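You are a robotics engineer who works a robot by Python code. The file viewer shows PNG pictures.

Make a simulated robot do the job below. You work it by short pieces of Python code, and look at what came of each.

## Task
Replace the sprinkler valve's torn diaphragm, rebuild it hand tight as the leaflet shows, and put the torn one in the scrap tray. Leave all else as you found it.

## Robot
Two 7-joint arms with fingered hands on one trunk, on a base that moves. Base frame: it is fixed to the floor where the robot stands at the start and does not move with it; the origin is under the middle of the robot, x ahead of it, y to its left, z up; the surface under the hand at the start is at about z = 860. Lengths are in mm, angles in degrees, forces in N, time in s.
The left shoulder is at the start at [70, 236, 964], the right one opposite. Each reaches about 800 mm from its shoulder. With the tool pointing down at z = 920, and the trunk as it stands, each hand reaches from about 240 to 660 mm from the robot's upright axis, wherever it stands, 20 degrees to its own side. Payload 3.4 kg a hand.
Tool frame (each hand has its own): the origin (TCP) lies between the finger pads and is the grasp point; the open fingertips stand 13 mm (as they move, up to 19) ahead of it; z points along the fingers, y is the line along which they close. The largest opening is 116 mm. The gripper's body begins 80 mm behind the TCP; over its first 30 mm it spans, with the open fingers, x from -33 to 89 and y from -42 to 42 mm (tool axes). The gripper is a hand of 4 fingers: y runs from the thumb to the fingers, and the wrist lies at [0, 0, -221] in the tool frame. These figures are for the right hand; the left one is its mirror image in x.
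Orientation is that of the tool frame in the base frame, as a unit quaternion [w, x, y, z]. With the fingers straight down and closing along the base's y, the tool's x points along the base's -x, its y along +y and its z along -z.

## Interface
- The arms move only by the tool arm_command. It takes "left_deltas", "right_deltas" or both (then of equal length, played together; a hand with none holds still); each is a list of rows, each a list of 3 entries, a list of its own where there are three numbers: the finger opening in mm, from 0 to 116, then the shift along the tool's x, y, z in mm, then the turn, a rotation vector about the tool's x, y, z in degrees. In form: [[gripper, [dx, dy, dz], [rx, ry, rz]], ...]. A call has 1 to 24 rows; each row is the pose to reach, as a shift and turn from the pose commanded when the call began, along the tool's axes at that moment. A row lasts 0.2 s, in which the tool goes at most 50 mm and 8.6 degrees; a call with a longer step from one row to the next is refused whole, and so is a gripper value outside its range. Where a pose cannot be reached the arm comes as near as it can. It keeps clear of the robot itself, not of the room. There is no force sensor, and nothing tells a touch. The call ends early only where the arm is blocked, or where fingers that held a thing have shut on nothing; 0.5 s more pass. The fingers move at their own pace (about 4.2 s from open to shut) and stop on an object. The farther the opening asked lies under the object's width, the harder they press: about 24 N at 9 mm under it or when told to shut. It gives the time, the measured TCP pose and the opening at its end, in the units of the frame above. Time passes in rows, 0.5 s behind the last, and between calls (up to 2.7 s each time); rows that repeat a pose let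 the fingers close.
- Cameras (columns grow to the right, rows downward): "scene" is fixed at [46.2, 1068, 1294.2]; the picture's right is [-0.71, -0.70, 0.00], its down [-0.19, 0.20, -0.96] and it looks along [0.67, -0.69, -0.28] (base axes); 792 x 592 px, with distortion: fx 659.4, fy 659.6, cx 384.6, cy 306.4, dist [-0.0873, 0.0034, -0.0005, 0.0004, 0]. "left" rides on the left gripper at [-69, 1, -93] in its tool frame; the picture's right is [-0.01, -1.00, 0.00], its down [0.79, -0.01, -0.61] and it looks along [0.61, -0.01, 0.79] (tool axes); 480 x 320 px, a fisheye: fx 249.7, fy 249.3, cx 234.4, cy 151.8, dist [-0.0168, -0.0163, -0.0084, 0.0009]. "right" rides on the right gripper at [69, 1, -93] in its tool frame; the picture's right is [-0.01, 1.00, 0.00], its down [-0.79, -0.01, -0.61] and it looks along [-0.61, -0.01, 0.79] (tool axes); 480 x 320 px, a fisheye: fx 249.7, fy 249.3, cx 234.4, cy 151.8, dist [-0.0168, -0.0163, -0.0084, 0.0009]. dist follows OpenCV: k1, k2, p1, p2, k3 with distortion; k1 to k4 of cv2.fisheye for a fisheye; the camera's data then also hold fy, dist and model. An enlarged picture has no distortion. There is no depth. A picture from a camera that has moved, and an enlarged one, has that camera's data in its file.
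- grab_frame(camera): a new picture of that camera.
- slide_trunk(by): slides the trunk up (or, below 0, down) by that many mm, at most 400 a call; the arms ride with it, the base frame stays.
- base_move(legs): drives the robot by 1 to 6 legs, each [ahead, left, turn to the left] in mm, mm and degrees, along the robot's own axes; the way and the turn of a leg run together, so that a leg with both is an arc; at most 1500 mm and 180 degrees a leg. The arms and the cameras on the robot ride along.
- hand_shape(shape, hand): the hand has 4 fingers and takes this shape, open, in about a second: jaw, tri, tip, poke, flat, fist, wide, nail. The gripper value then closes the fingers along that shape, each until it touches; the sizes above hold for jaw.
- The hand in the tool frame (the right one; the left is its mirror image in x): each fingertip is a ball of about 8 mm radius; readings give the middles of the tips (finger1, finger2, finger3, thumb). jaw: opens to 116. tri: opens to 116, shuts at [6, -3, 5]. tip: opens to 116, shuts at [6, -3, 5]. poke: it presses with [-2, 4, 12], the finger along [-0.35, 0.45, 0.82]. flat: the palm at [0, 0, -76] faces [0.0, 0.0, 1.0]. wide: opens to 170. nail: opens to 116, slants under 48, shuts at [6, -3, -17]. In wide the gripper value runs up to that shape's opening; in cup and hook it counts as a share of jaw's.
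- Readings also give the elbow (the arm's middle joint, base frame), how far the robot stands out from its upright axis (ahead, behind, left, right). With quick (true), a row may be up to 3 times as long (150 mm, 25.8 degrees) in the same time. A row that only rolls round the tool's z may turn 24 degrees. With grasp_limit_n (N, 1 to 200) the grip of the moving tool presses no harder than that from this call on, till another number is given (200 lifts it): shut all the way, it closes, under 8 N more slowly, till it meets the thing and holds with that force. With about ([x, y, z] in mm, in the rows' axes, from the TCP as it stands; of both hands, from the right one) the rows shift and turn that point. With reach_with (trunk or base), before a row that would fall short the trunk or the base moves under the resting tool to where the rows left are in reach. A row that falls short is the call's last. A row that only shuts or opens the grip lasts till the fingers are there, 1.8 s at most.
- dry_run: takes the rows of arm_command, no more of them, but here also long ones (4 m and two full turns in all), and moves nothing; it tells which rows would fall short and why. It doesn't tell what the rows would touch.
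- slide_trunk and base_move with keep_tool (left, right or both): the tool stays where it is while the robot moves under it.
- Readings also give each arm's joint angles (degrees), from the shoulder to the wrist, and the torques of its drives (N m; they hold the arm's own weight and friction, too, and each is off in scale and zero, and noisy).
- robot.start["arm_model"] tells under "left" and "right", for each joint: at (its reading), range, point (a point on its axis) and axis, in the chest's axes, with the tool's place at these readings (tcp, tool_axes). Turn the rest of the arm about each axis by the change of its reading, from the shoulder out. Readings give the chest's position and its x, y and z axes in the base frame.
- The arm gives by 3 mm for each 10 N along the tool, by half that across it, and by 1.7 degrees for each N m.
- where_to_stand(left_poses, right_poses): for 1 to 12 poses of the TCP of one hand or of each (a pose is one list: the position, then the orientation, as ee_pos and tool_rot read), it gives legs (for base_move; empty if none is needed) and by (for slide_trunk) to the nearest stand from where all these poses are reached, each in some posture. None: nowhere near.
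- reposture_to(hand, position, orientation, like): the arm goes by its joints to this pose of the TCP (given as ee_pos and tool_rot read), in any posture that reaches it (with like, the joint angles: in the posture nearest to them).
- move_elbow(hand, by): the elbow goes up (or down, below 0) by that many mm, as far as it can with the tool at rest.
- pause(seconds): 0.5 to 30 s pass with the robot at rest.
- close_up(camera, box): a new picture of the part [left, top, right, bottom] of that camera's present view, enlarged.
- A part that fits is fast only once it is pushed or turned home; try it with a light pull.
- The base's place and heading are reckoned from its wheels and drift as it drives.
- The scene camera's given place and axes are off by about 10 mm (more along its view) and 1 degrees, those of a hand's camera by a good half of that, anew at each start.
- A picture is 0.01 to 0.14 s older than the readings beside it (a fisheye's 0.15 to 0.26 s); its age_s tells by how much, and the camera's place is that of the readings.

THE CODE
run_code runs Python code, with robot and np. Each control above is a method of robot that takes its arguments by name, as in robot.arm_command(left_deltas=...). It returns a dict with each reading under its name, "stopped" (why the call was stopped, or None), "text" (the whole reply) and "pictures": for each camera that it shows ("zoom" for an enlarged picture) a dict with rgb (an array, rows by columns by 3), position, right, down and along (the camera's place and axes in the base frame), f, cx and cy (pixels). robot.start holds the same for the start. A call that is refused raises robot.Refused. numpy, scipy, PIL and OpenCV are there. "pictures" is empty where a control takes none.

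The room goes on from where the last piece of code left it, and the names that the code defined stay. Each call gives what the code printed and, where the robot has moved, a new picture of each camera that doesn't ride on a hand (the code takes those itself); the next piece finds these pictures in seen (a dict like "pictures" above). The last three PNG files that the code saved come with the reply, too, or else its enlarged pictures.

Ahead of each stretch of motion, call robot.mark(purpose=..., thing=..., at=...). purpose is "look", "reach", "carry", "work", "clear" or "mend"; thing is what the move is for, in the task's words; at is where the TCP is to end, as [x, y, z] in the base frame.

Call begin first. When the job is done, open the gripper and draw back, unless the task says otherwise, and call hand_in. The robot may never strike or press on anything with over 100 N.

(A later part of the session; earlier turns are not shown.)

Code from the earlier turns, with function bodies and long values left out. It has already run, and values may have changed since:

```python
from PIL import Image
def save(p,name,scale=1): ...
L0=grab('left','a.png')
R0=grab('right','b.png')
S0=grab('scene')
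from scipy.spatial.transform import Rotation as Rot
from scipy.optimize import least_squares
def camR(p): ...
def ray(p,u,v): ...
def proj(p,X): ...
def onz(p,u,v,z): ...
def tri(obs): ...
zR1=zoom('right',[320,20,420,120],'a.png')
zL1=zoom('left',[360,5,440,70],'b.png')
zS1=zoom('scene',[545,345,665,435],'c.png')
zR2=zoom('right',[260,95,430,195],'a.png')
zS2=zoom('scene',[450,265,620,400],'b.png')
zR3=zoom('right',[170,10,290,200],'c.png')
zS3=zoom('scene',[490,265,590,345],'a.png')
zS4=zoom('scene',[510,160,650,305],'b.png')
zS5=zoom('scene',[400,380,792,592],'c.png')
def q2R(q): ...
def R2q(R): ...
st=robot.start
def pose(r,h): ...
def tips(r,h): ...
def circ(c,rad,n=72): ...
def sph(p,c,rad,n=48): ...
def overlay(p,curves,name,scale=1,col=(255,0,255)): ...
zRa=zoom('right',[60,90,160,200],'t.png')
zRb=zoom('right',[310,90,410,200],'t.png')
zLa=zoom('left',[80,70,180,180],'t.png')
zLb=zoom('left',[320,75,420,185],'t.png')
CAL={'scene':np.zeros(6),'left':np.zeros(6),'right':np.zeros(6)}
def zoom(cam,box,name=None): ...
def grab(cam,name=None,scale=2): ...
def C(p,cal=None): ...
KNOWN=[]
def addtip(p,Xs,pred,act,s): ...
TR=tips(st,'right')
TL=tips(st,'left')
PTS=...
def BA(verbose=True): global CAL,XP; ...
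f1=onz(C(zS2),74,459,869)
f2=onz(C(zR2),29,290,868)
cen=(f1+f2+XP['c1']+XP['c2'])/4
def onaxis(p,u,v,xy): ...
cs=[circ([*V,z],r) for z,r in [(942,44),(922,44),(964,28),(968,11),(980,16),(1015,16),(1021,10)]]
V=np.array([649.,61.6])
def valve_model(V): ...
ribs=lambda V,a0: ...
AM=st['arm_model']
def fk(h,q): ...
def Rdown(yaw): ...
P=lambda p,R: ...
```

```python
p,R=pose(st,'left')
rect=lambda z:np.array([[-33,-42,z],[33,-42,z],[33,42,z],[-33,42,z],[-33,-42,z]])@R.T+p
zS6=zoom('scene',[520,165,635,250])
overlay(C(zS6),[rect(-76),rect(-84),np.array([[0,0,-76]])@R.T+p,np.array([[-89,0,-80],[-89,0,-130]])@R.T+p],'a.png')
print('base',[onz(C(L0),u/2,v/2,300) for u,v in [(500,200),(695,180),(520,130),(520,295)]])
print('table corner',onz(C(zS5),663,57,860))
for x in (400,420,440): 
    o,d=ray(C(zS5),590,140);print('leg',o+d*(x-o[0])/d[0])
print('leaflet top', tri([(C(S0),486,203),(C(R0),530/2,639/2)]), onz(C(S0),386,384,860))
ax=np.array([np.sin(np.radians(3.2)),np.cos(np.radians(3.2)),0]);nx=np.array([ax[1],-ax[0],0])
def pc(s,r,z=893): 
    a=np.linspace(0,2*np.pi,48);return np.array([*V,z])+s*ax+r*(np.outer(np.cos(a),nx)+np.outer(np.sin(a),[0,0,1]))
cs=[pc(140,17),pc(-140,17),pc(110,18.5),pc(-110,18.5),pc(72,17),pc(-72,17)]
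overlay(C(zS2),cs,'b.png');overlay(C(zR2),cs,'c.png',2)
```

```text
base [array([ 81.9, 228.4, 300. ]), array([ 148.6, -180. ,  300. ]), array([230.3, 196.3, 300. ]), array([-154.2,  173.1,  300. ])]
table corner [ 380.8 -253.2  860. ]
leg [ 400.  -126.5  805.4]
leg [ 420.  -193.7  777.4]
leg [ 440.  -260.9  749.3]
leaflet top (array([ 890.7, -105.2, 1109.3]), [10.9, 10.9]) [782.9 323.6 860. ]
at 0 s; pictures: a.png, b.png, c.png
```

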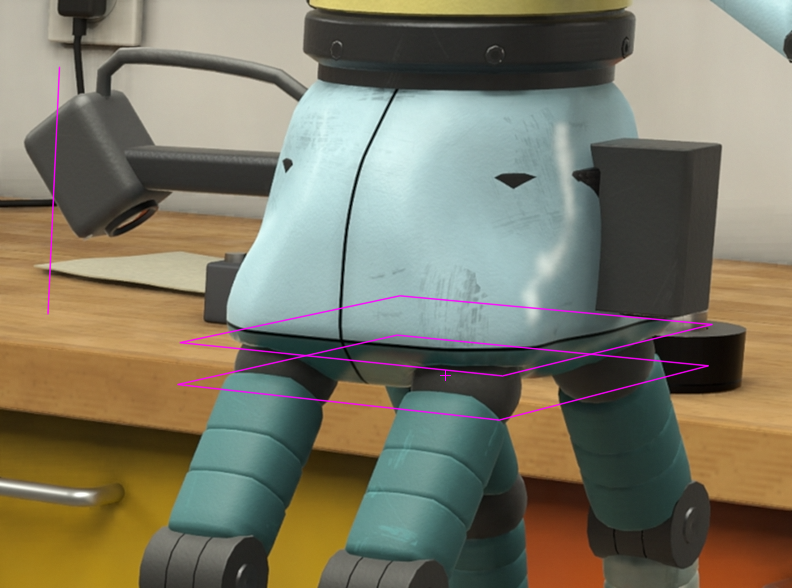

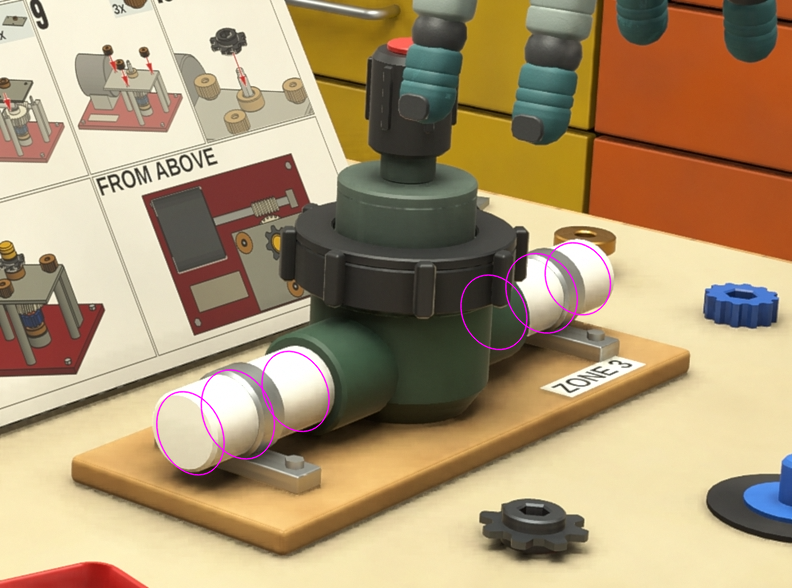

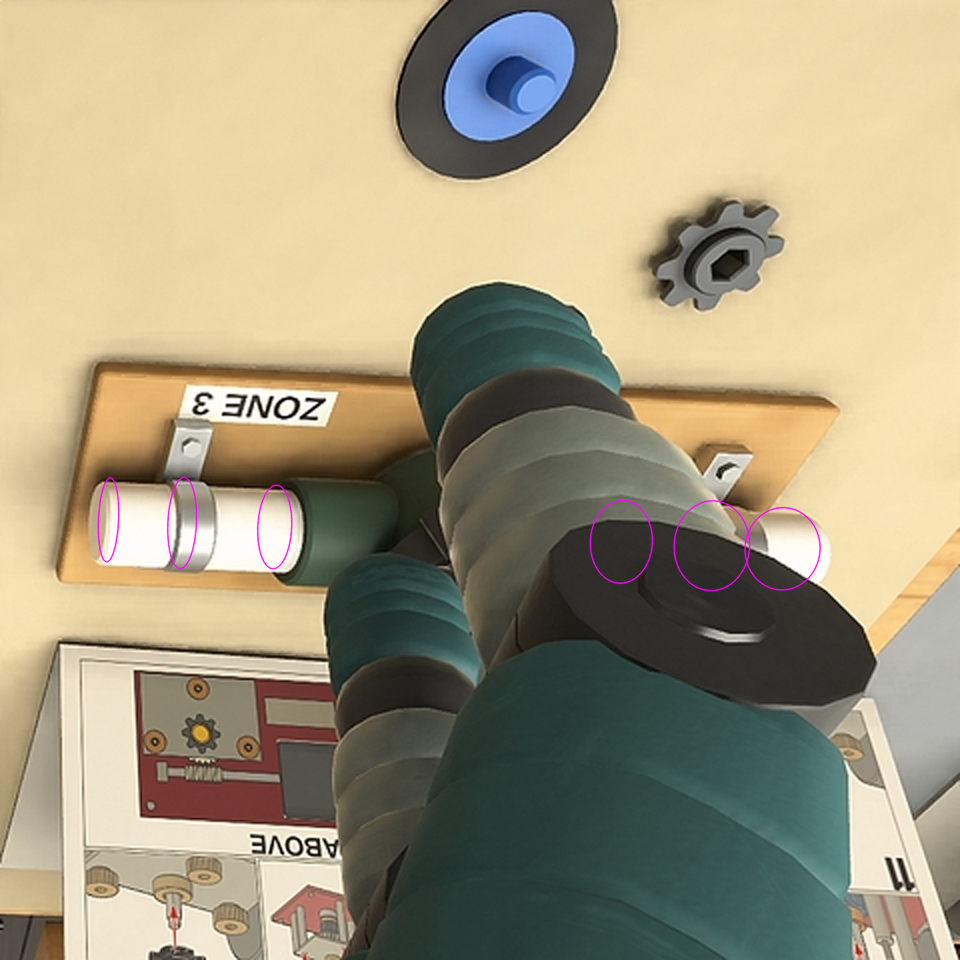

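```python
def show(r,hs=('left','right')):
    print('t',r['t'],'stopped',r['stopped'])
    for h in hs:
        p,R=pose(r,h); yaw=np.degrees(np.arctan2(-R[0,1],R[1,1]))
        print(h,p,'yaw %.1f'%yaw,'z',np.round(R[:,2],3).tolist(),'w',r[h+'_gripper_width'],'q',r[h+'_joint angles'],'tau',r[h+'_joint torques'])
        print('  tips',r[h+'_fingertips'],'elbow',r[h+'_elbow'])
robot.mark(purpose='reach',thing='sprinkler valve',at=[570,290,1099])
r=robot.slide_trunk(by=200,keep_tool='both');show(r)
r=robot.base_move(legs=[[120,0,0]]);show(r);print(r['robot x, y, heading'],r['chest position'])
LAST=r
L1=grab('left','a.png');R1=grab('right','b.png')
```

```text
t 3.3 stopped None
left [ 450.4  289.4 1098.4] yaw -0.0 z [-0.006, 0.0, -1.0] w 115.9 q [150.8, 50.6, -139.5, 100.5, 124.0, -88.1, 123.2] tau [8.57, -4.12, 5.42, -2.83, 0.06, 0.0, 0.03]
  tips [[-18.6, 65.7, 5.5], [18.8, 66.0, 5.1], [18.1, -66.0, 5.1], [-18.7, -65.8, 5.4]] elbow [178.9, 437.6, 1313.1]
right [ 462.8 -164.4 1123.8] yaw -0.0 z [0.0, -0.002, -1.0] w 115.8 q [152.6, 24.4, -141.6, 93.5, -35.8, 79.4, 126.9] tau [9.32, -0.12, 3.62, -4.12, -0.02, -0.01, 0.16]
  tips [[19.0, 65.2, 5.3], [-18.6, 65.6, 5.0], [-19.3, -65.8, 4.9], [19.7, -66.0, 4.8]] elbow [206.9, -333.1, 1380.1]
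t 5.4 stopped None
left [ 569.6  288.7 1099.9] yaw -0.1 z [-0.0, -0.002, -1.0] w 115.9 q [151.0, 50.7, -139.4, 100.5, 124.0, -88.3, 123.1] tau [7.58, -4.99, 5.65, -3.06, 0.15, 0.17, 0.03]
  tips [[-18.6, 65.7, 5.5], [18.8, 66.0, 5.1], [18.1, -66.0, 5.1], [-18.7, -65.8, 5.4]] elbow [300.1, 436.5, 1313.0]
right [ 582.  -165.2 1125. ] yaw -0.2 z [-0.002, 0.0, -1.0] w 115.8 q [152.6, 24.4, -141.6, 93.4, -35.7, 79.5, 126.9] tau [9.03, -1.25, 3.64, -4.38, 0.02, 0.13, 0.1]
  tips [[19.0, 65.2, 5.3], [-18.6, 65.6, 5.0], [-19.3, -65.8, 4.9], [19.7, -66.0, 4.8]] elbow [324.8, -333.5, 1378.5]
[119.8, 0.0, -0.0] [122.0, 0.3, 1160.6]
at 5 s; pictures: scene, a.png, b.png
```

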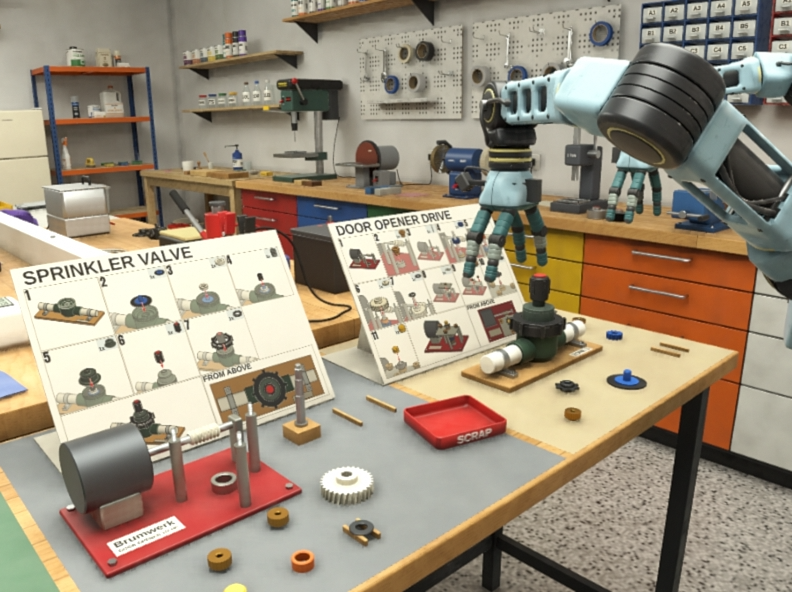

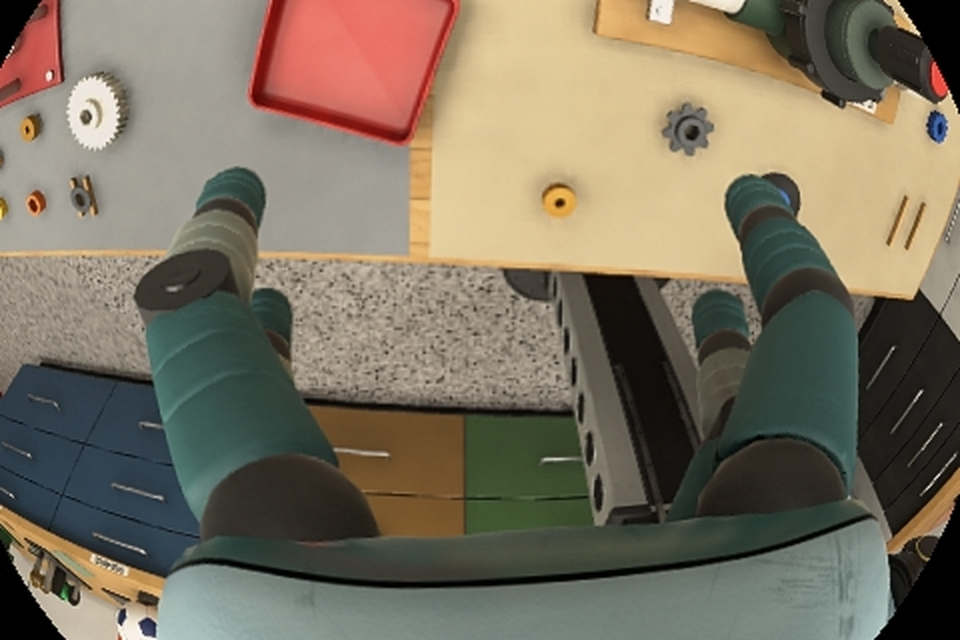

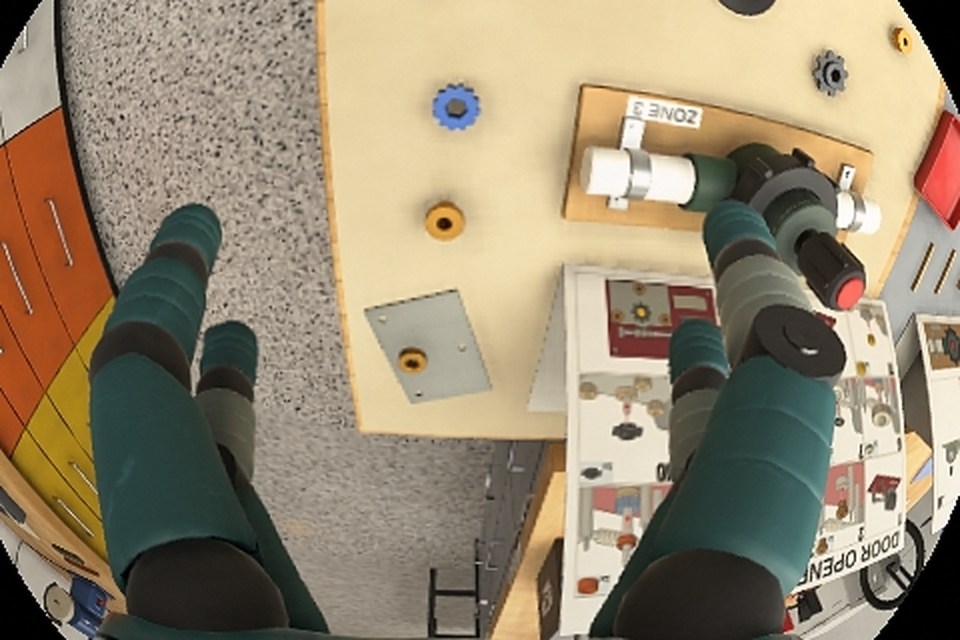

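```python
zR4=zoom('right',[345,55,445,165]);zL4=zoom('left',[380,0,480,70]);zS7=zoom('scene',[490,265,590,345])
overlay(C(zR4),valve_model(V)+ribs(V,40),'a.png',2);overlay(C(zL4),valve_model(V)+ribs(V,40),'b.png',2);overlay(C(zS7),valve_model(V)+ribs(V,40),'c.png')
print([ (n,(proj(C(L1),XP[n])[0]*2+.5).round(1).tolist()) for n in ('spr','knob','gear','b2')])
print([ (n,(proj(C(R1),XP[n])[0]*2+.5).round(1).tolist()) for n in ('spr','knob','gear','b1','b2','brass')])
for uv in [(251,101),(408,143),(458,5)]: print(onz(C(L1),uv[0]/2,uv[1]/2,882))
```

```text
[('spr', [690.4, 131.5]), ('knob', [557.0, 202.6]), ('gear', [938.9, 127.4]), ('b2', [661.5, 9.9])]
[('spr', [835.9, 75.7]), ('knob', [905.4, 41.4]), ('gear', [459.7, 109.0]), ('b1', [635.4, 131.3]), ('b2', [849.9, 175.8]), ('brass', [446.9, 222.8])]
[564.2 440.8 882. ]
[525.9 333.9 882. ]
[618.6 300.5 882. ]
at 5 s; pictures: a.png, b.png, c.png
```

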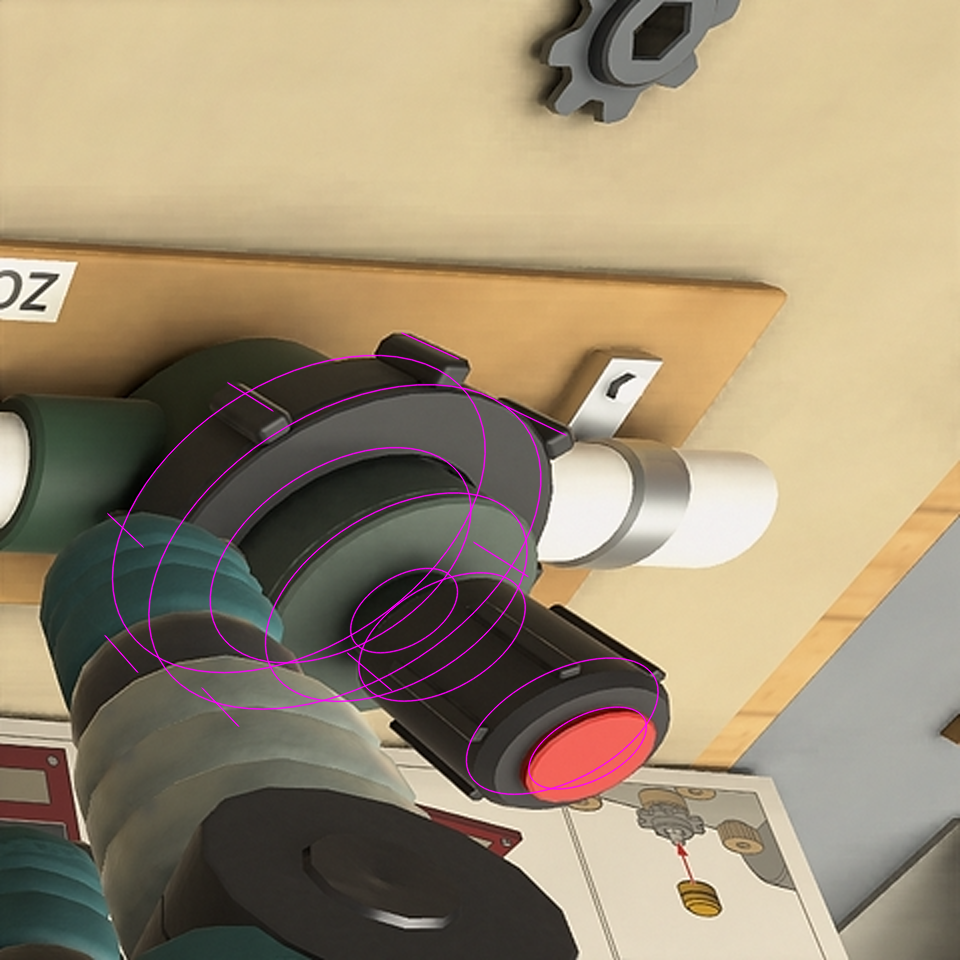

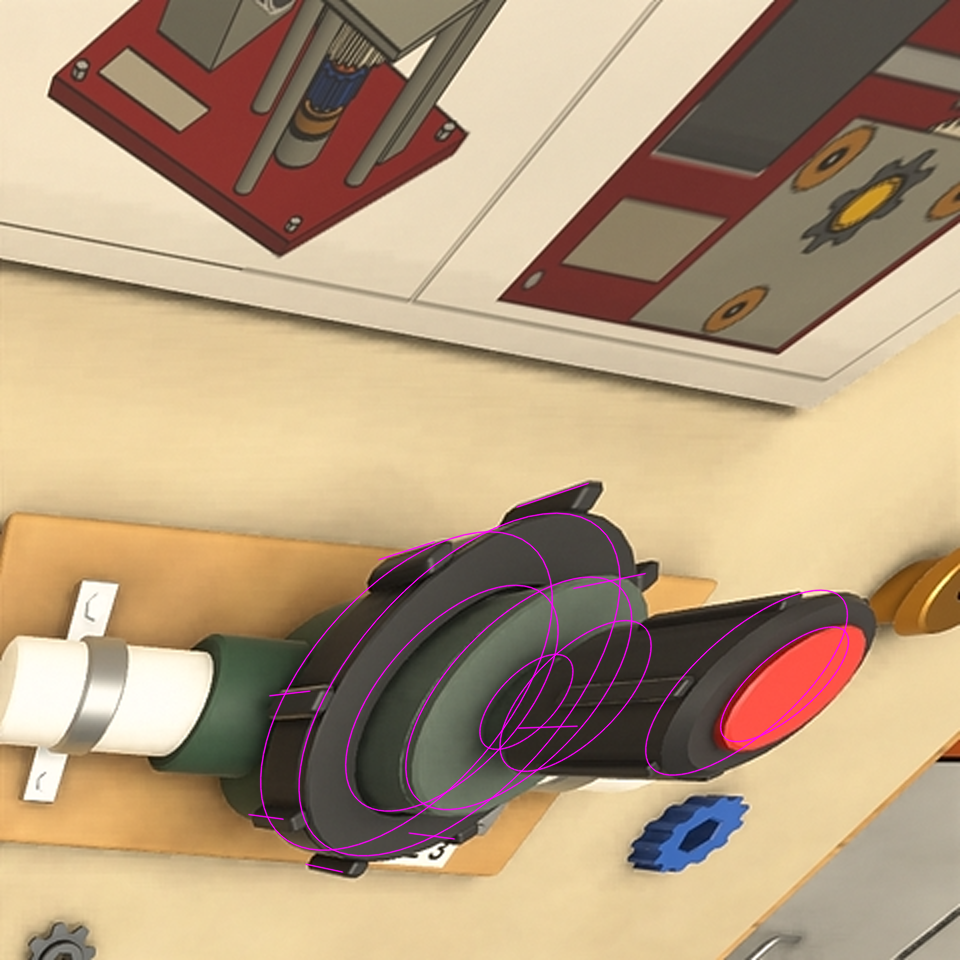

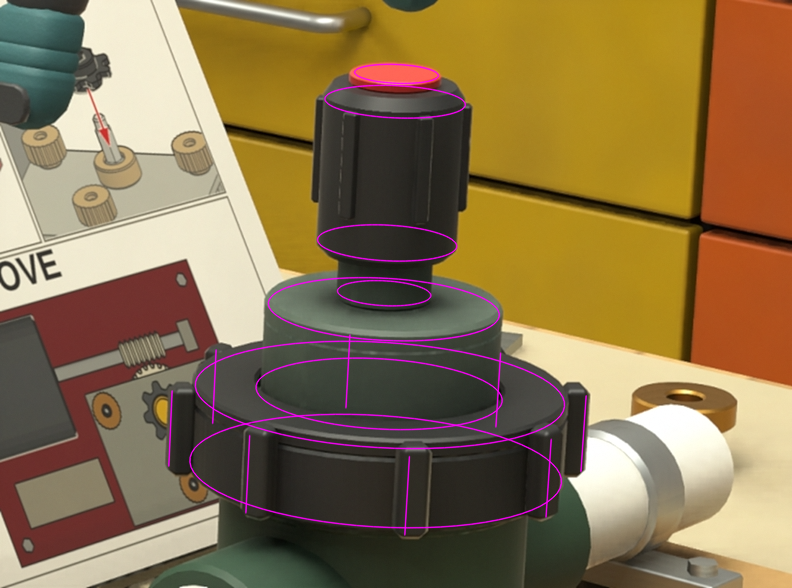

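```python
print('red',tri([(C(zR4),591/2-.25,757/2-.25),(C(zL4),795/2-.25,688/2-.25),(C(zS7),395,74)]),tri([(C(zR4),591/2-.25,757/2-.25),(C(zL4),795/2-.25,688/2-.25)]))
from scipy.spatial.transform import Slerp
CMD={h:dict(p=pose(LAST,h)[0],R=pose(LAST,h)[1],g=116.) for h in ('left','right')}
def rel(h,rows):
    c=CMD[h]
    return [[float(g),(c['R'].T@(np.array(p)-c['p'])).tolist(),np.degrees(Rot.from_matrix(c['R'].T@R).as_rotvec()).tolist()] for p,R,g in rows]
LOG=[]
def run(left=None,right=None,alpha=0.4,quiet=False,**kw):
    global LAST
    d={h:list(x) for h,x in (('left',left),('right',right)) if x}
    n=max(len(x) for x in d.values())
    for x in d.values(): x+= [x[-1]]*(n-len(x))
    k=int(np.ceil(n/24)); cuts=np.linspace(0,n,k+1).round().astype(int)
    for a,b in zip(cuts[:-1],cuts[1:]):
        r=robot.arm_command(**{h+'_deltas':rel(h,x[a:b]) for h,x in d.items()},**kw); LAST=r
        for h,x in d.items():
            p,R,g=x[b-1]; CMD[h]=dict(p=np.array(p,float),R=R,g=g)
        if r['stopped']:
            print('STOPPED',r['text'])
            for h in d: CMD[h]['p'],CMD[h]['R']=pose(r,h)
            return r
    for h in d:
        p,R=pose(r,h);c=CMD[h];ep=p-c['p'];er=Rot.from_matrix(R@c['R'].T).as_rotvec()
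        LOG.append((h,c['p'].copy(),c['R'].copy(),p,R))
        print(h,'err',ep,np.degrees(er).round(2).tolist())
        c['p']=c['p']+alpha*ep;c['R']=Rot.from_rotvec(alpha*er).as_matrix()@c['R']
    if not quiet: show(r,list(d))
    return r
def rounded(pts,rad=40):
    pts=[np.array(p,float) for p in pts];out=[pts[0]]
    for i in range(1,len(pts)-1):
        a,b,c=pts[i-1:i+2];la,lc=np.linalg.norm(a-b),np.linalg.norm(c-b)
        rr=rad[i-1] if hasattr(rad,'__len__') else rad
        ra=min(rr,la*(1 if i==1 else .5));rc=min(rr,lc*(1 if i==len(pts)-2 else .5))
        A=b+(a-b)*ra/max(la,1e-6);B=b+(c-b)*rc/max(lc,1e-6)
        out+=[(1-t)**2*A+2*t*(1-t)*b+t*t*B for t in np.linspace(0,1,12)]
    out.append(pts[-1]);return np.array(out)
def ease(n,e=0.6):
    t=np.arange(1,n+1)/n; return (1-e)*t+e*(1-np.cos(np.pi*t))/2
def ramp(s,w): return np.clip((s-w[0])/(w[1]-w[0]),0,1)
def path(h,pts,R=None,yaws=None,g=None,n=None,step=32,rad=40,rw=(0,1),gw=(0,1),e=0.6):
    c=CMD[h];Q=rounded([c['p']]+list(pts),rad);L=np.r_[0,np.cumsum(np.linalg.norm(np.diff(Q,axis=0),axis=1))]
    if n is None: n=max(1,int(np.ceil(L[-1]/step)))
    s=ease(n,e);t=np.arange(1,n+1)/n
    Pp=np.c_[[np.interp(s*L[-1],L,Q[:,i]) for i in range(3)]].T
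    u=ramp(t,rw)
    if yaws is not None:
        E=Rot.from_matrix(c['R']@Rdown(yaws[0]).T).as_rotvec()
        Rs=[Rot.from_rotvec(E*(1-x)).as_matrix()@Rdown(yaws[0]+(yaws[1]-yaws[0])*x) for x in u]
    elif R is not None: Rs=Slerp([0,1],Rot.from_matrix([c['R'],R]))(u).as_matrix()
    else: Rs=[c['R']]*n
    gs=[c['g']]*n if g is None else c['g']+(g-c['g'])*ramp(t,gw)
    return list(zip(Pp,Rs,gs))
def dry(left=None,right=None):
    d={h+'_deltas':rel(h,x) for h,x in (('left',left),('right',right)) if x}
    print(robot.dry_run(**d)['text'])
RP=Rot.from_rotvec(nx*np.radians(25)).as_matrix()@Rdown(90-3.2);print(RP.round(2).tolist())
V=np.array([649.5,61.])
GP=np.array([*V,904])-114*ax;print(GP)
rowsR=path('right',[GP-RP[:,2]*110,GP-RP[:,2]*45],R=RP,g=62,n=14,rw=(0,.9))
rowsL=path('left',[[*V,1075]],yaws=(0,-276.5),n=14)
dry(rowsL,rowsR)
```

```text
red (array([ 649.2,   61.4, 1029.2]), [0.9, 1.1, 1.4]) (array([ 649. ,   61. , 1030.2]), [0.4, 0.4])
[[-0.05, -1.0, 0.02], [-0.9, 0.06, 0.42], [-0.42, 0.0, -0.91]]
[643.1 -52.8 904. ]
left hand would fall short: row 10, 11, 12, 13, 14 (row 10: joint 3, 7 at its end (1 is at the shoulder); short by 7.0 mm and 112.0 degrees; another posture of the arm reaches the last pose; with reach_with the robot looks for a place from which the rows are in reach)
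left fingertips at the last pose, as now bent (base frame): [[586.0, 87.0, 1070.0], [582.0, 49.0, 1070.0], [713.0, 34.0, 1069.0], [717.0, 72.0, 1069.0]]
right fingertips at the last pose, as now bent (base frame): [[576.0, -84.0, 932.0], [577.0, -50.0, 948.0], [709.0, -57.0, 949.0], [707.0, -92.0, 933.0]]
at 5 s; pictures: scene
```

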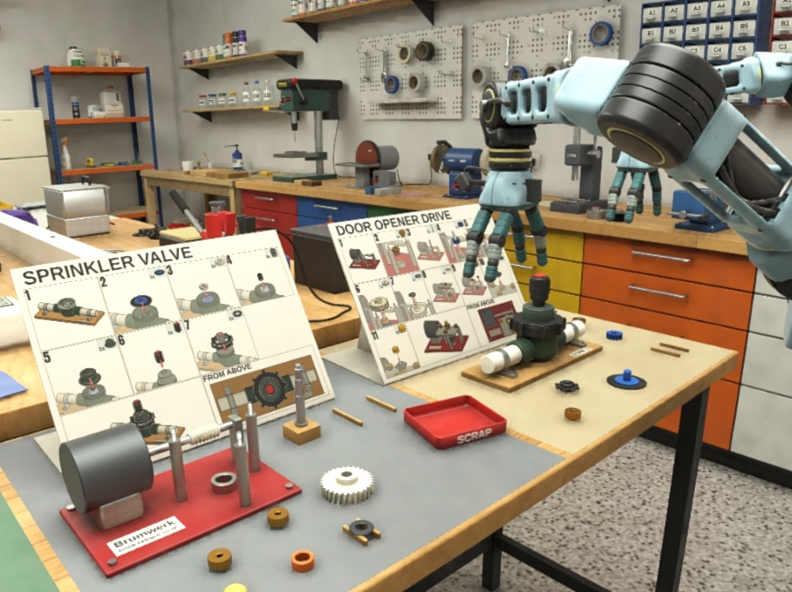

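```python
def rel(h,rows):
    c=CMD[h];out=[];prev=np.zeros(3)
    for p,R,g in rows:
        v=np.degrees(Rot.from_matrix(c['R'].T@R).as_rotvec());a=np.linalg.norm(v)
        if a>1e-6: v=min([v/a*(a+360*k) for k in (-1,0,1)],key=lambda w:np.linalg.norm(w-prev))
        prev=v;out.append([float(g),(c['R'].T@(np.array(p)-c['p'])).tolist(),v.tolist()])
    return out
print(np.array([x[2] for x in rel('left',rowsL)]))
dry(rowsL,rowsR)
```

```text
[[ -0.    0.   19.7]
 [ -0.    0.   39.5]
 [ -0.    0.   59.2]
 [ -0.    0.   79. ]
 [ -0.    0.   98.7]
 [ -0.    0.1 118.5]
 [ -0.    0.1 138.2]
 [ -0.    0.1 157.9]
 [ -0.    0.1 177.7]
 [  0.    0.1 197.4]
 [  0.1   0.2 217.2]
 [  0.1   0.2 236.9]
 [  0.2   0.2 256.6]
 [  0.3   0.3 276.4]]
every row is in reach
left fingertips at the last pose, as now bent (base frame): [[586.0, 87.0, 1070.0], [582.0, 49.0, 1070.0], [713.0, 34.0, 1069.0], [717.0, 72.0, 1069.0]]
right fingertips at the last pose, as now bent (base frame): [[576.0, -84.0, 932.0], [577.0, -50.0, 948.0], [709.0, -57.0, 949.0], [707.0, -92.0, 933.0]]
at 5 s; pictures: scene
```

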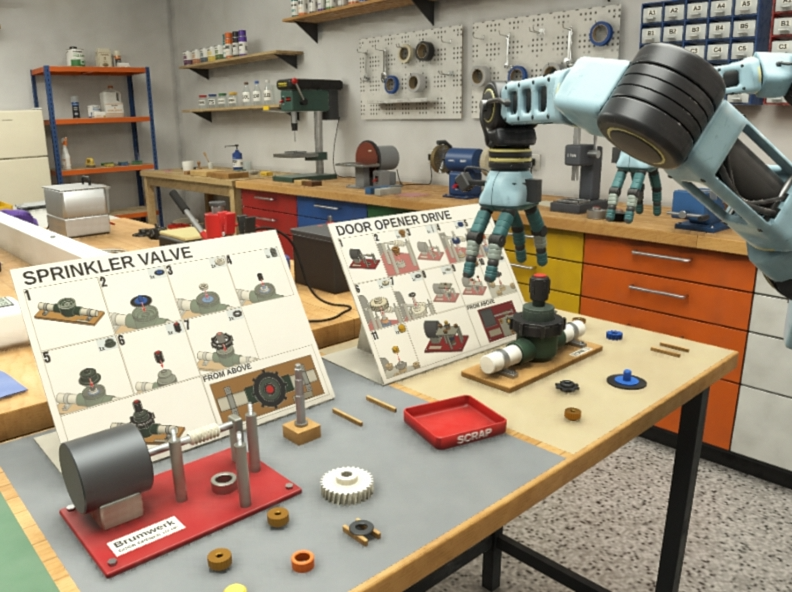

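```python
V=np.array([649.2,61.2]);GP=np.array([*V,904])-114*ax
rowsR=path('right',[GP-RP[:,2]*110,GP-RP[:,2]*40],R=RP,g=62,n=15,rw=(0,.9),gw=(0,.8))
rowsL=path('left',[[*V,1090],[*V,1005]],yaws=(0,-276.5),n=15,rw=(0,.87),g=108)
robot.mark(purpose='reach',thing='valve ring nut, and pipe to steady the valve',at=[*V,1005])
r=run(rowsL,rowsR)
L2=grab('left');R2=grab('right')
pipes=[pc(-144,17,895.5),pc(-110,18.5,895.5),pc(-68,17,895.5)]
overlay(C(L2),valve_model(V)+ribs(V,38.5),'a.png',2);overlay(C(R2),valve_model(V)+pipes,'b.png',2)
```

```text
Traceback (most recent call last):
  File "code18", line 6, in <module>
    r=run(rowsL,rowsR)
  File "code16", line 16, in run
    r=robot.arm_command(**{h+'_deltas':rel(h,x[a:b]) for h,x in d.items()},**kw); LAST=r
Refused: row 1 steps farther than a row can; nothing moved
at 5 s; pictures: scene
```

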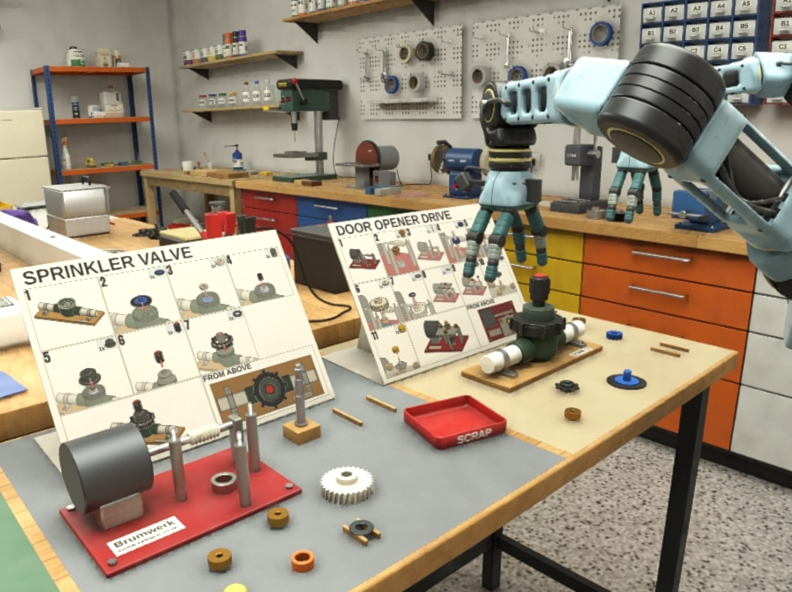

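```python
rowsR=path('right',[GP-RP[:,2]*110,GP-RP[:,2]*40],R=RP,g=62,n=19,rw=(0,.85),gw=(0,.8))
rowsL=path('left',[[*V,1090],[*V,1005]],yaws=(0,-276.5),n=19,rw=(0,.9),g=108)
r=run(rowsL,rowsR,quick=True)
L2=grab('left');R2=grab('right')
pipes=[pc(-144,17,895.5),pc(-110,18.5,895.5),pc(-68,17,895.5)]
overlay(C(L2),valve_model(V)+ribs(V,38.5),'a.png',2);overlay(C(R2),valve_model(V)+pipes,'b.png',2)
```

```text
left err [-0.2  0.5 -0.1] [0.18, 0.31, 0.01]
right err [-0.5 -1.5 -0.3] [0.08, -0.24, 0.16]
t 10.5 stopped None
left [ 649.    61.7 1004.9] yaw 83.5 z [-0.005, 0.003, -1.0] w 108.1 q [104.5, 18.8, -99.2, 75.3, 104.4, -89.4, -131.0] tau [13.14, 1.2, 6.11, -1.01, 0.11, 0.02, 0.11]
  tips [[-19.1, 61.4, 5.0], [19.1, 62.7, 5.5], [18.6, -62.0, 5.4], [-18.7, -62.1, 5.2]] elbow [451.3, 295.0, 1224.5]
right [641.4 -71.  940. ] yaw 87.0 z [0.026, 0.423, -0.906] w 61.9 q [105.9, 34.9, -115.0, 90.0, -59.0, 55.2, 45.7] tau [13.44, 0.26, 6.27, -1.16, 0.15, -0.24, 0.19]
  tips [[19.8, 38.1, 4.5], [-19.3, 39.0, 5.2], [-19.6, -38.9, 5.1], [18.8, -39.1, 5.1]] elbow [419.9, -370.1, 1216.4]
at 10 s; pictures: scene, a.png, b.png
```

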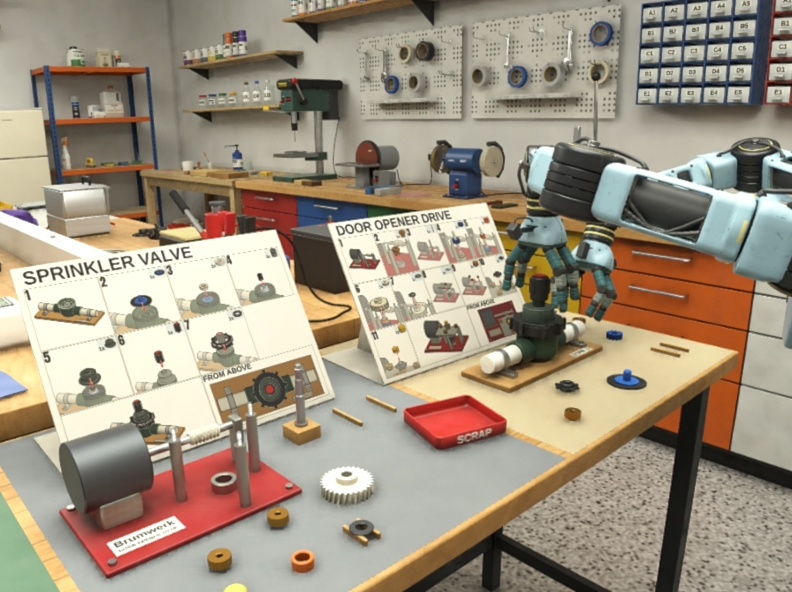

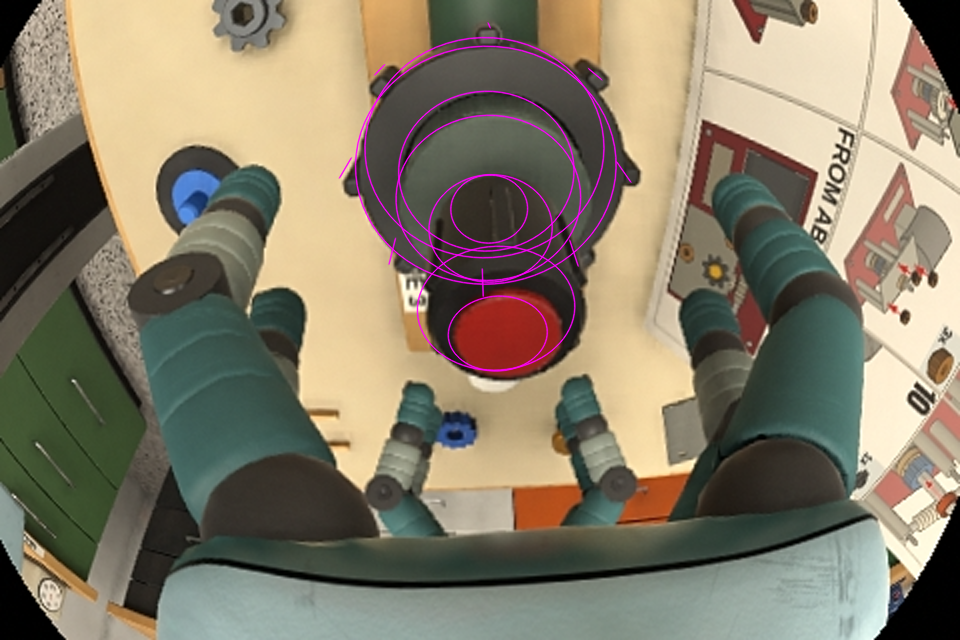

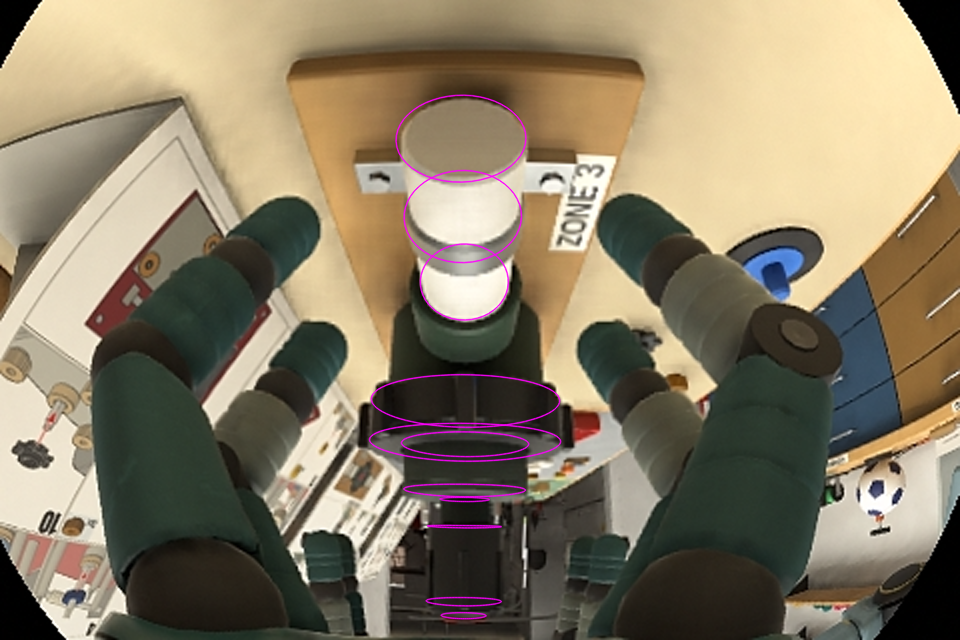

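```python
zR5=zoom('right',[165,180,305,320]);zL5=zoom('left',[150,5,340,195]);zS8=zoom('scene',[485,235,625,345])
overlay(C(zR5),valve_model(V)+[sph(C(zR5),c,8) for c in tips(LAST,'left')],'a.png',2);overlay(C(zL5),valve_model(V)+ribs(V,38.5),'b.png',2)
overlay(C(zS8),valve_model(V)+[sph(C(zS8),c,8) for c in list(tips(LAST,'left'))+list(tips(LAST,'right'))],'c.png')
```

```text
at 10 s; pictures: a.png, b.png, c.png
```

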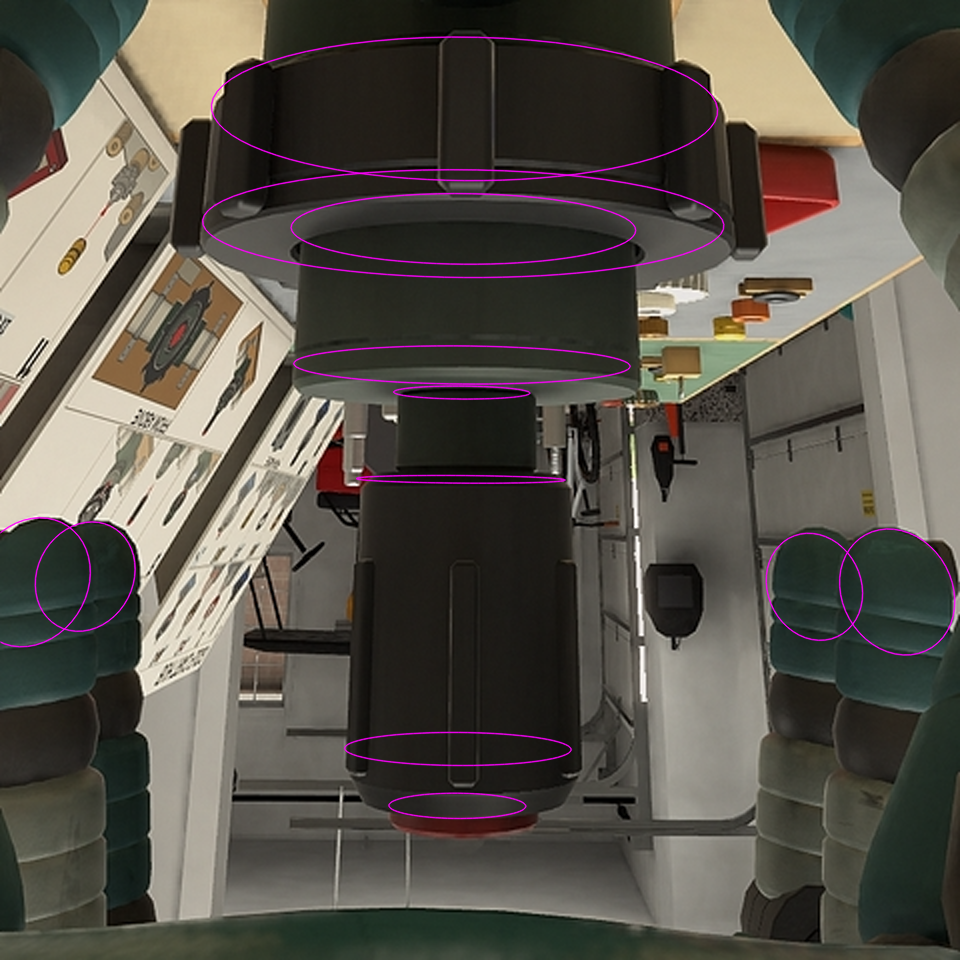

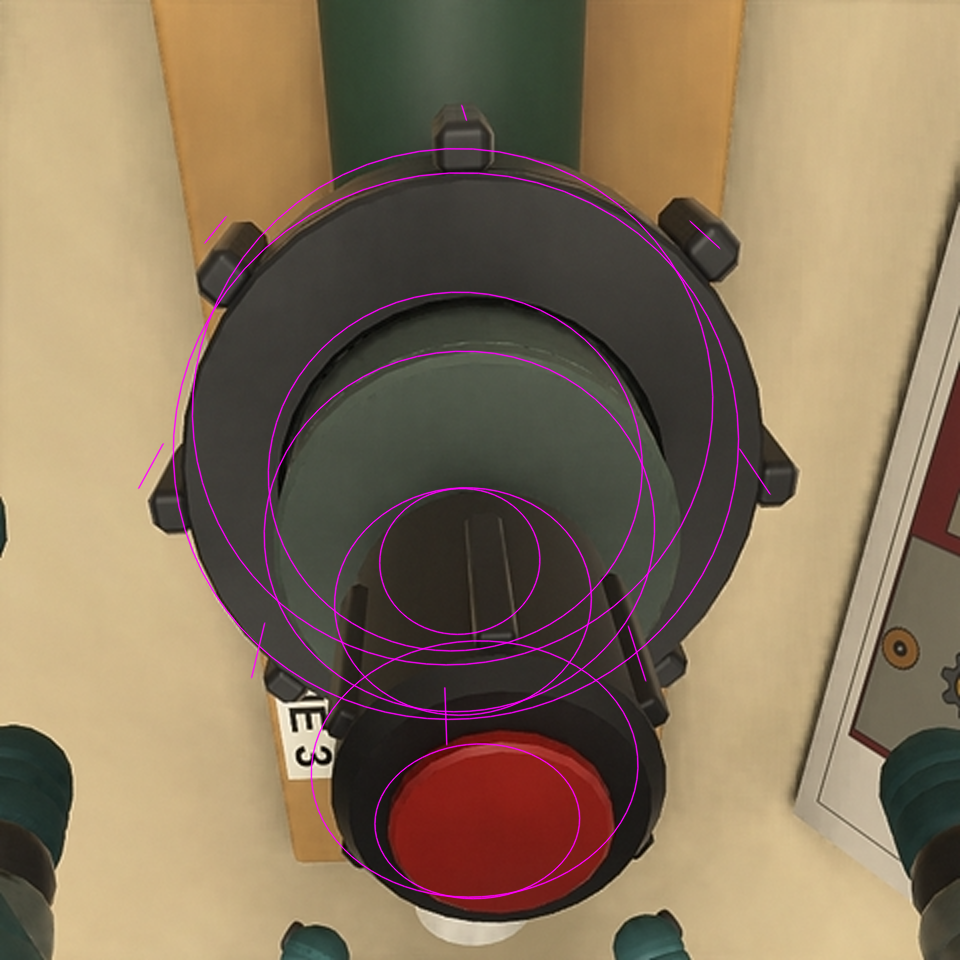

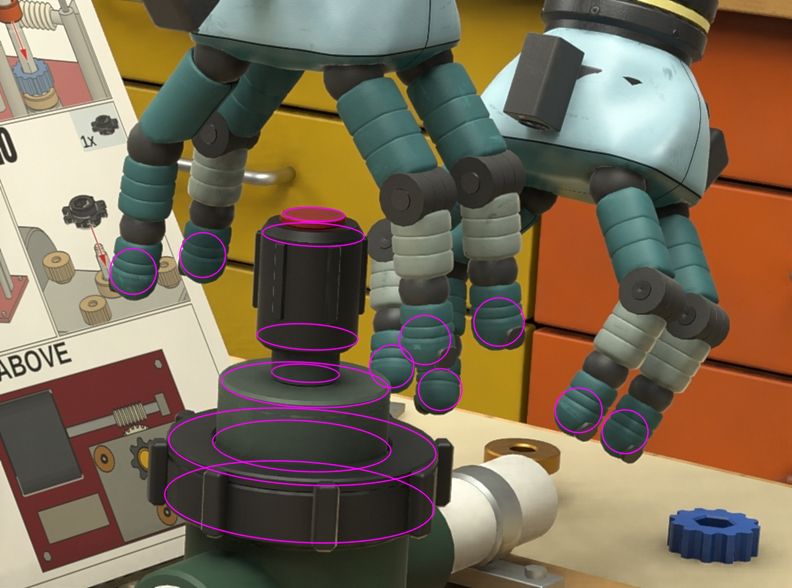

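```python
p,R=pose(st,'left')
def tool_on_x(pic,u,v,x):
    o,d=ray(C(pic),u,v);o=R.T@(o-p);d=R.T@d;return o+d*(x-o[0])/d[0]
print([tool_on_x(zS6,*a) for a in [(287,368,-19),(467,390,19),(605,368,19)]])
print([tool_on_x(zS4,*a) for a in [(270,362,-19),(377,376,19),(537,328,19)]])
V=np.array([649.7,61.0])
def valve_model(V,dz=0): return [circ([*V,z],r) for z,r in [(947.5+dz,45),(926.5+dz,45.7),(947.5+dz,30),(970,28.5),(985,17),(1024,17),(1030.5,11)]]
def cyl_d(X,r,z0,z1):
    a=np.hypot(X[:,0]-V[0],X[:,1]-V[1])-r;b=np.maximum(z0-X[:,2],X[:,2]-z1)
    return np.where((a<0)&(b<0),np.maximum(a,b),np.hypot(np.maximum(a,0),np.maximum(b,0)))
def sol_d(X): return np.min([cyl_d(X,11,1000,1030.5),cyl_d(X,15,1000,1027.5),cyl_d(X,19,985,1024),cyl_d(X,29,945,970)],axis=0)
def hand_pts(h,g):
    s=1 if h=='right' else -1;out=[]
    for x in (-19,19):
        for sy in (-1,1):
            a,b,c=np.array([x,sy*27,-77]),np.array([x,sy*62,-42]),np.array([x,sy*(g/2+8),5])
            out+=[[*(a+(b-a)*t),10.5] for t in np.linspace(0,1,8)]+[[*(b+(c-b)*t),8.5] for t in np.linspace(0,1,8)]
    for x in np.linspace(-33,33,23):
        for y in np.linspace(-42,42,15): out.append([x,y,-76-4*min(1,(x/33)**2+(y/42)**2),0])
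    for z in np.linspace(-80,-123,10):
        for y in np.linspace(-42,42,9): out+=[[33,y,z,0],[-33,y,z,0]]
    out+=[[s*78,0,-107,19]]+[[s*x,0,-106,6] for x in (35,45,55)]+[[0,0,z,36] for z in (-140,-165,-190)]+[[0,0,-221,55]]
    return np.array(out,float)
def world(h,p,R,g): H=hand_pts(h,g);return H[:,:3]@R.T+p,H[:,3]
def clear_sol(p,R,g): X,rr=world('left',p,R,g);return (sol_d(X)-rr).min()
def clear_hh(a,b):
    X,r1=world('left',*a);Y,r2=world('right',*b);return (np.linalg.norm(X[:,None]-Y[None],axis=2)-r1[:,None]-r2[None]).min()
TH,DD=25,14
def ringpose(phi,zc,c=None,th=None,d=None):
    th=TH if th is None else th;d=DD if d is None else d;c=V if c is None else c
    Z=Rot.from_euler('z',phi,degrees=True).as_matrix()
    R=Z@Rot.from_euler('y',th,degrees=True).as_matrix()@Rdown(0)
    return np.array([*c,zc])+Z@[d,0,0]-5*R[:,2],R
for th,d in [(25,14),(25,10),(22,17),(22,14),(27,10)]: print(th,d,clear_sol(*ringpose(64.3,937,th=th,d=d),90).round(1))
RP=Rot.from_rotvec(nx*np.radians(38)).as_matrix()@Rdown(90-3.2);GP=np.array([*V,896])-118*ax-5*RP[:,2];print(GP)
for phi in (215,225,235,245): print(phi,clear_hh((*ringpose(phi,937),110),(GP,RP,30)).round(1))
def lastline(s): return [l for l in s.split('\n') if 'fingertips' not in l]
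def dry(left=None,right=None):
    d={h+'_deltas':rel(h,x) for h,x in (('left',left),('right',right)) if x}
    print(lastline(robot.dry_run(**d)['text']))
a=[(*ringpose(f,937),110) for f in np.arange(80,15,-5)];dry(a,[(GP,RP,62)]*len(a))
a=[(*ringpose(f,937),110) for f in np.arange(65,266,10)];dry(a,[(GP,RP,62)]*len(a))
```

```text
[array([-19. ,  26.1, -78.5]), array([ 19. ,  27.5, -78.2]), array([ 19. , -27.7, -75.8])]
[array([-19. ,  52.5, -42.4]), array([ 19. ,  54. , -43.1]), array([ 19. , -53.3, -42.8])]
25 14 4.0
25 10 1.1
22 17 3.0
22 14 0.7
27 10 3.1
[642.9 -59.9 899.9]
215 24.2
225 26.5
235 28.8
245 12.6
['left hand would fall short: row 7, 8, 9, 10, 11, 12, 13 (row 7: joint 7 at its end (1 is at the shoulder); short by 3.0 mm and 8.0 degrees; another posture of the arm reaches the last pose; with reach_with the robot looks for a place from which the rows are in reach)']
['every row is in reach']
at 10 s; pictures: scene
```

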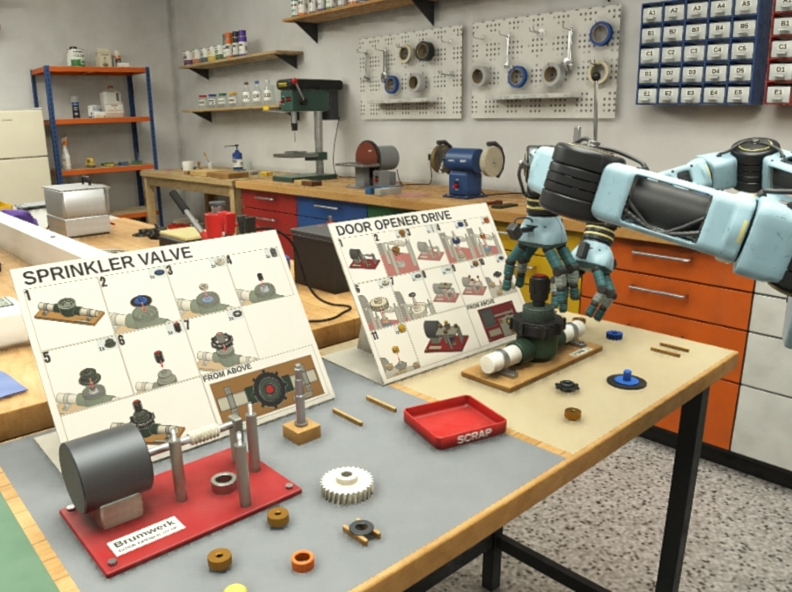

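```python
p1,R1_=ringpose(63,937.5)
rowsL=path('left',[p1],R=R1_,g=110,n=7,rw=(0,.7))
print([clear_sol(*x).round(0) for x in rowsL])
rowsR=path('right',[GP],R=RP,g=46,n=7,rw=(0,.7))
rowsR+= [(GP,RP,10)]
robot.mark(purpose='reach',thing='valve ring nut, and pipe to steady the valve',at=p1.tolist())
r=run(rowsL,rowsR,alpha=0)
def views(boxS=(470,235,640,375),model=None):
    global Lp,Rp,Sp
    Lp=grab('left');Rp=grab('right');Sp=zoom('scene',boxS)
    m=model or []
    overlay(C(Lp),m,'a.png',2);im=overlay(C(Rp),m,None,2);Image.fromarray(im[::-1,::-1]).save('b.png');overlay(C(Sp),m,'c.png')
views(model=valve_model(V)[:2])
```

```text
[np.float64(34.0), np.float64(28.0), np.float64(20.0), np.float64(13.0), np.float64(12.0), np.float64(7.0), np.float64(4.0)]
left err [ 1.6 -0.2 -0.6] [-0.03, 0.06, 0.01]
right err [ 0.9  0.2 -0.2] [0.66, -0.04, 0.28]
t 14.5 stopped None
left [658.6  75.2 941.4] yaw 63.0 z [-0.193, -0.377, -0.906] w 110.0 q [88.8, 27.3, -91.4, 67.8, 114.1, -82.0, -168.5] tau [13.61, 0.98, 6.17, 0.24, 0.42, 0.14, 0.09]
  tips [[-18.8, 62.7, 4.5], [19.2, 63.3, 5.4], [19.3, -62.8, 5.2], [-18.6, -62.9, 5.1]] elbow [445.8, 335.7, 1155.6]
right [643.8 -59.7 899.7] yaw 87.1 z [0.032, 0.624, -0.781] w 26.9 q [93.4, 40.3, -110.0, 89.2, -53.8, 45.5, 32.8] tau [13.54, 0.79, 7.39, 0.24, 0.53, 0.18, 0.11]
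  tips [[19.5, 17.9, 4.2], [-18.6, 19.2, 4.2], [-19.3, -20.5, 4.5], [19.2, -18.6, 3.7]] elbow [417.4, -393.7, 1168.8]
at 15 s; pictures: scene, a.png, b.png, c.png
```

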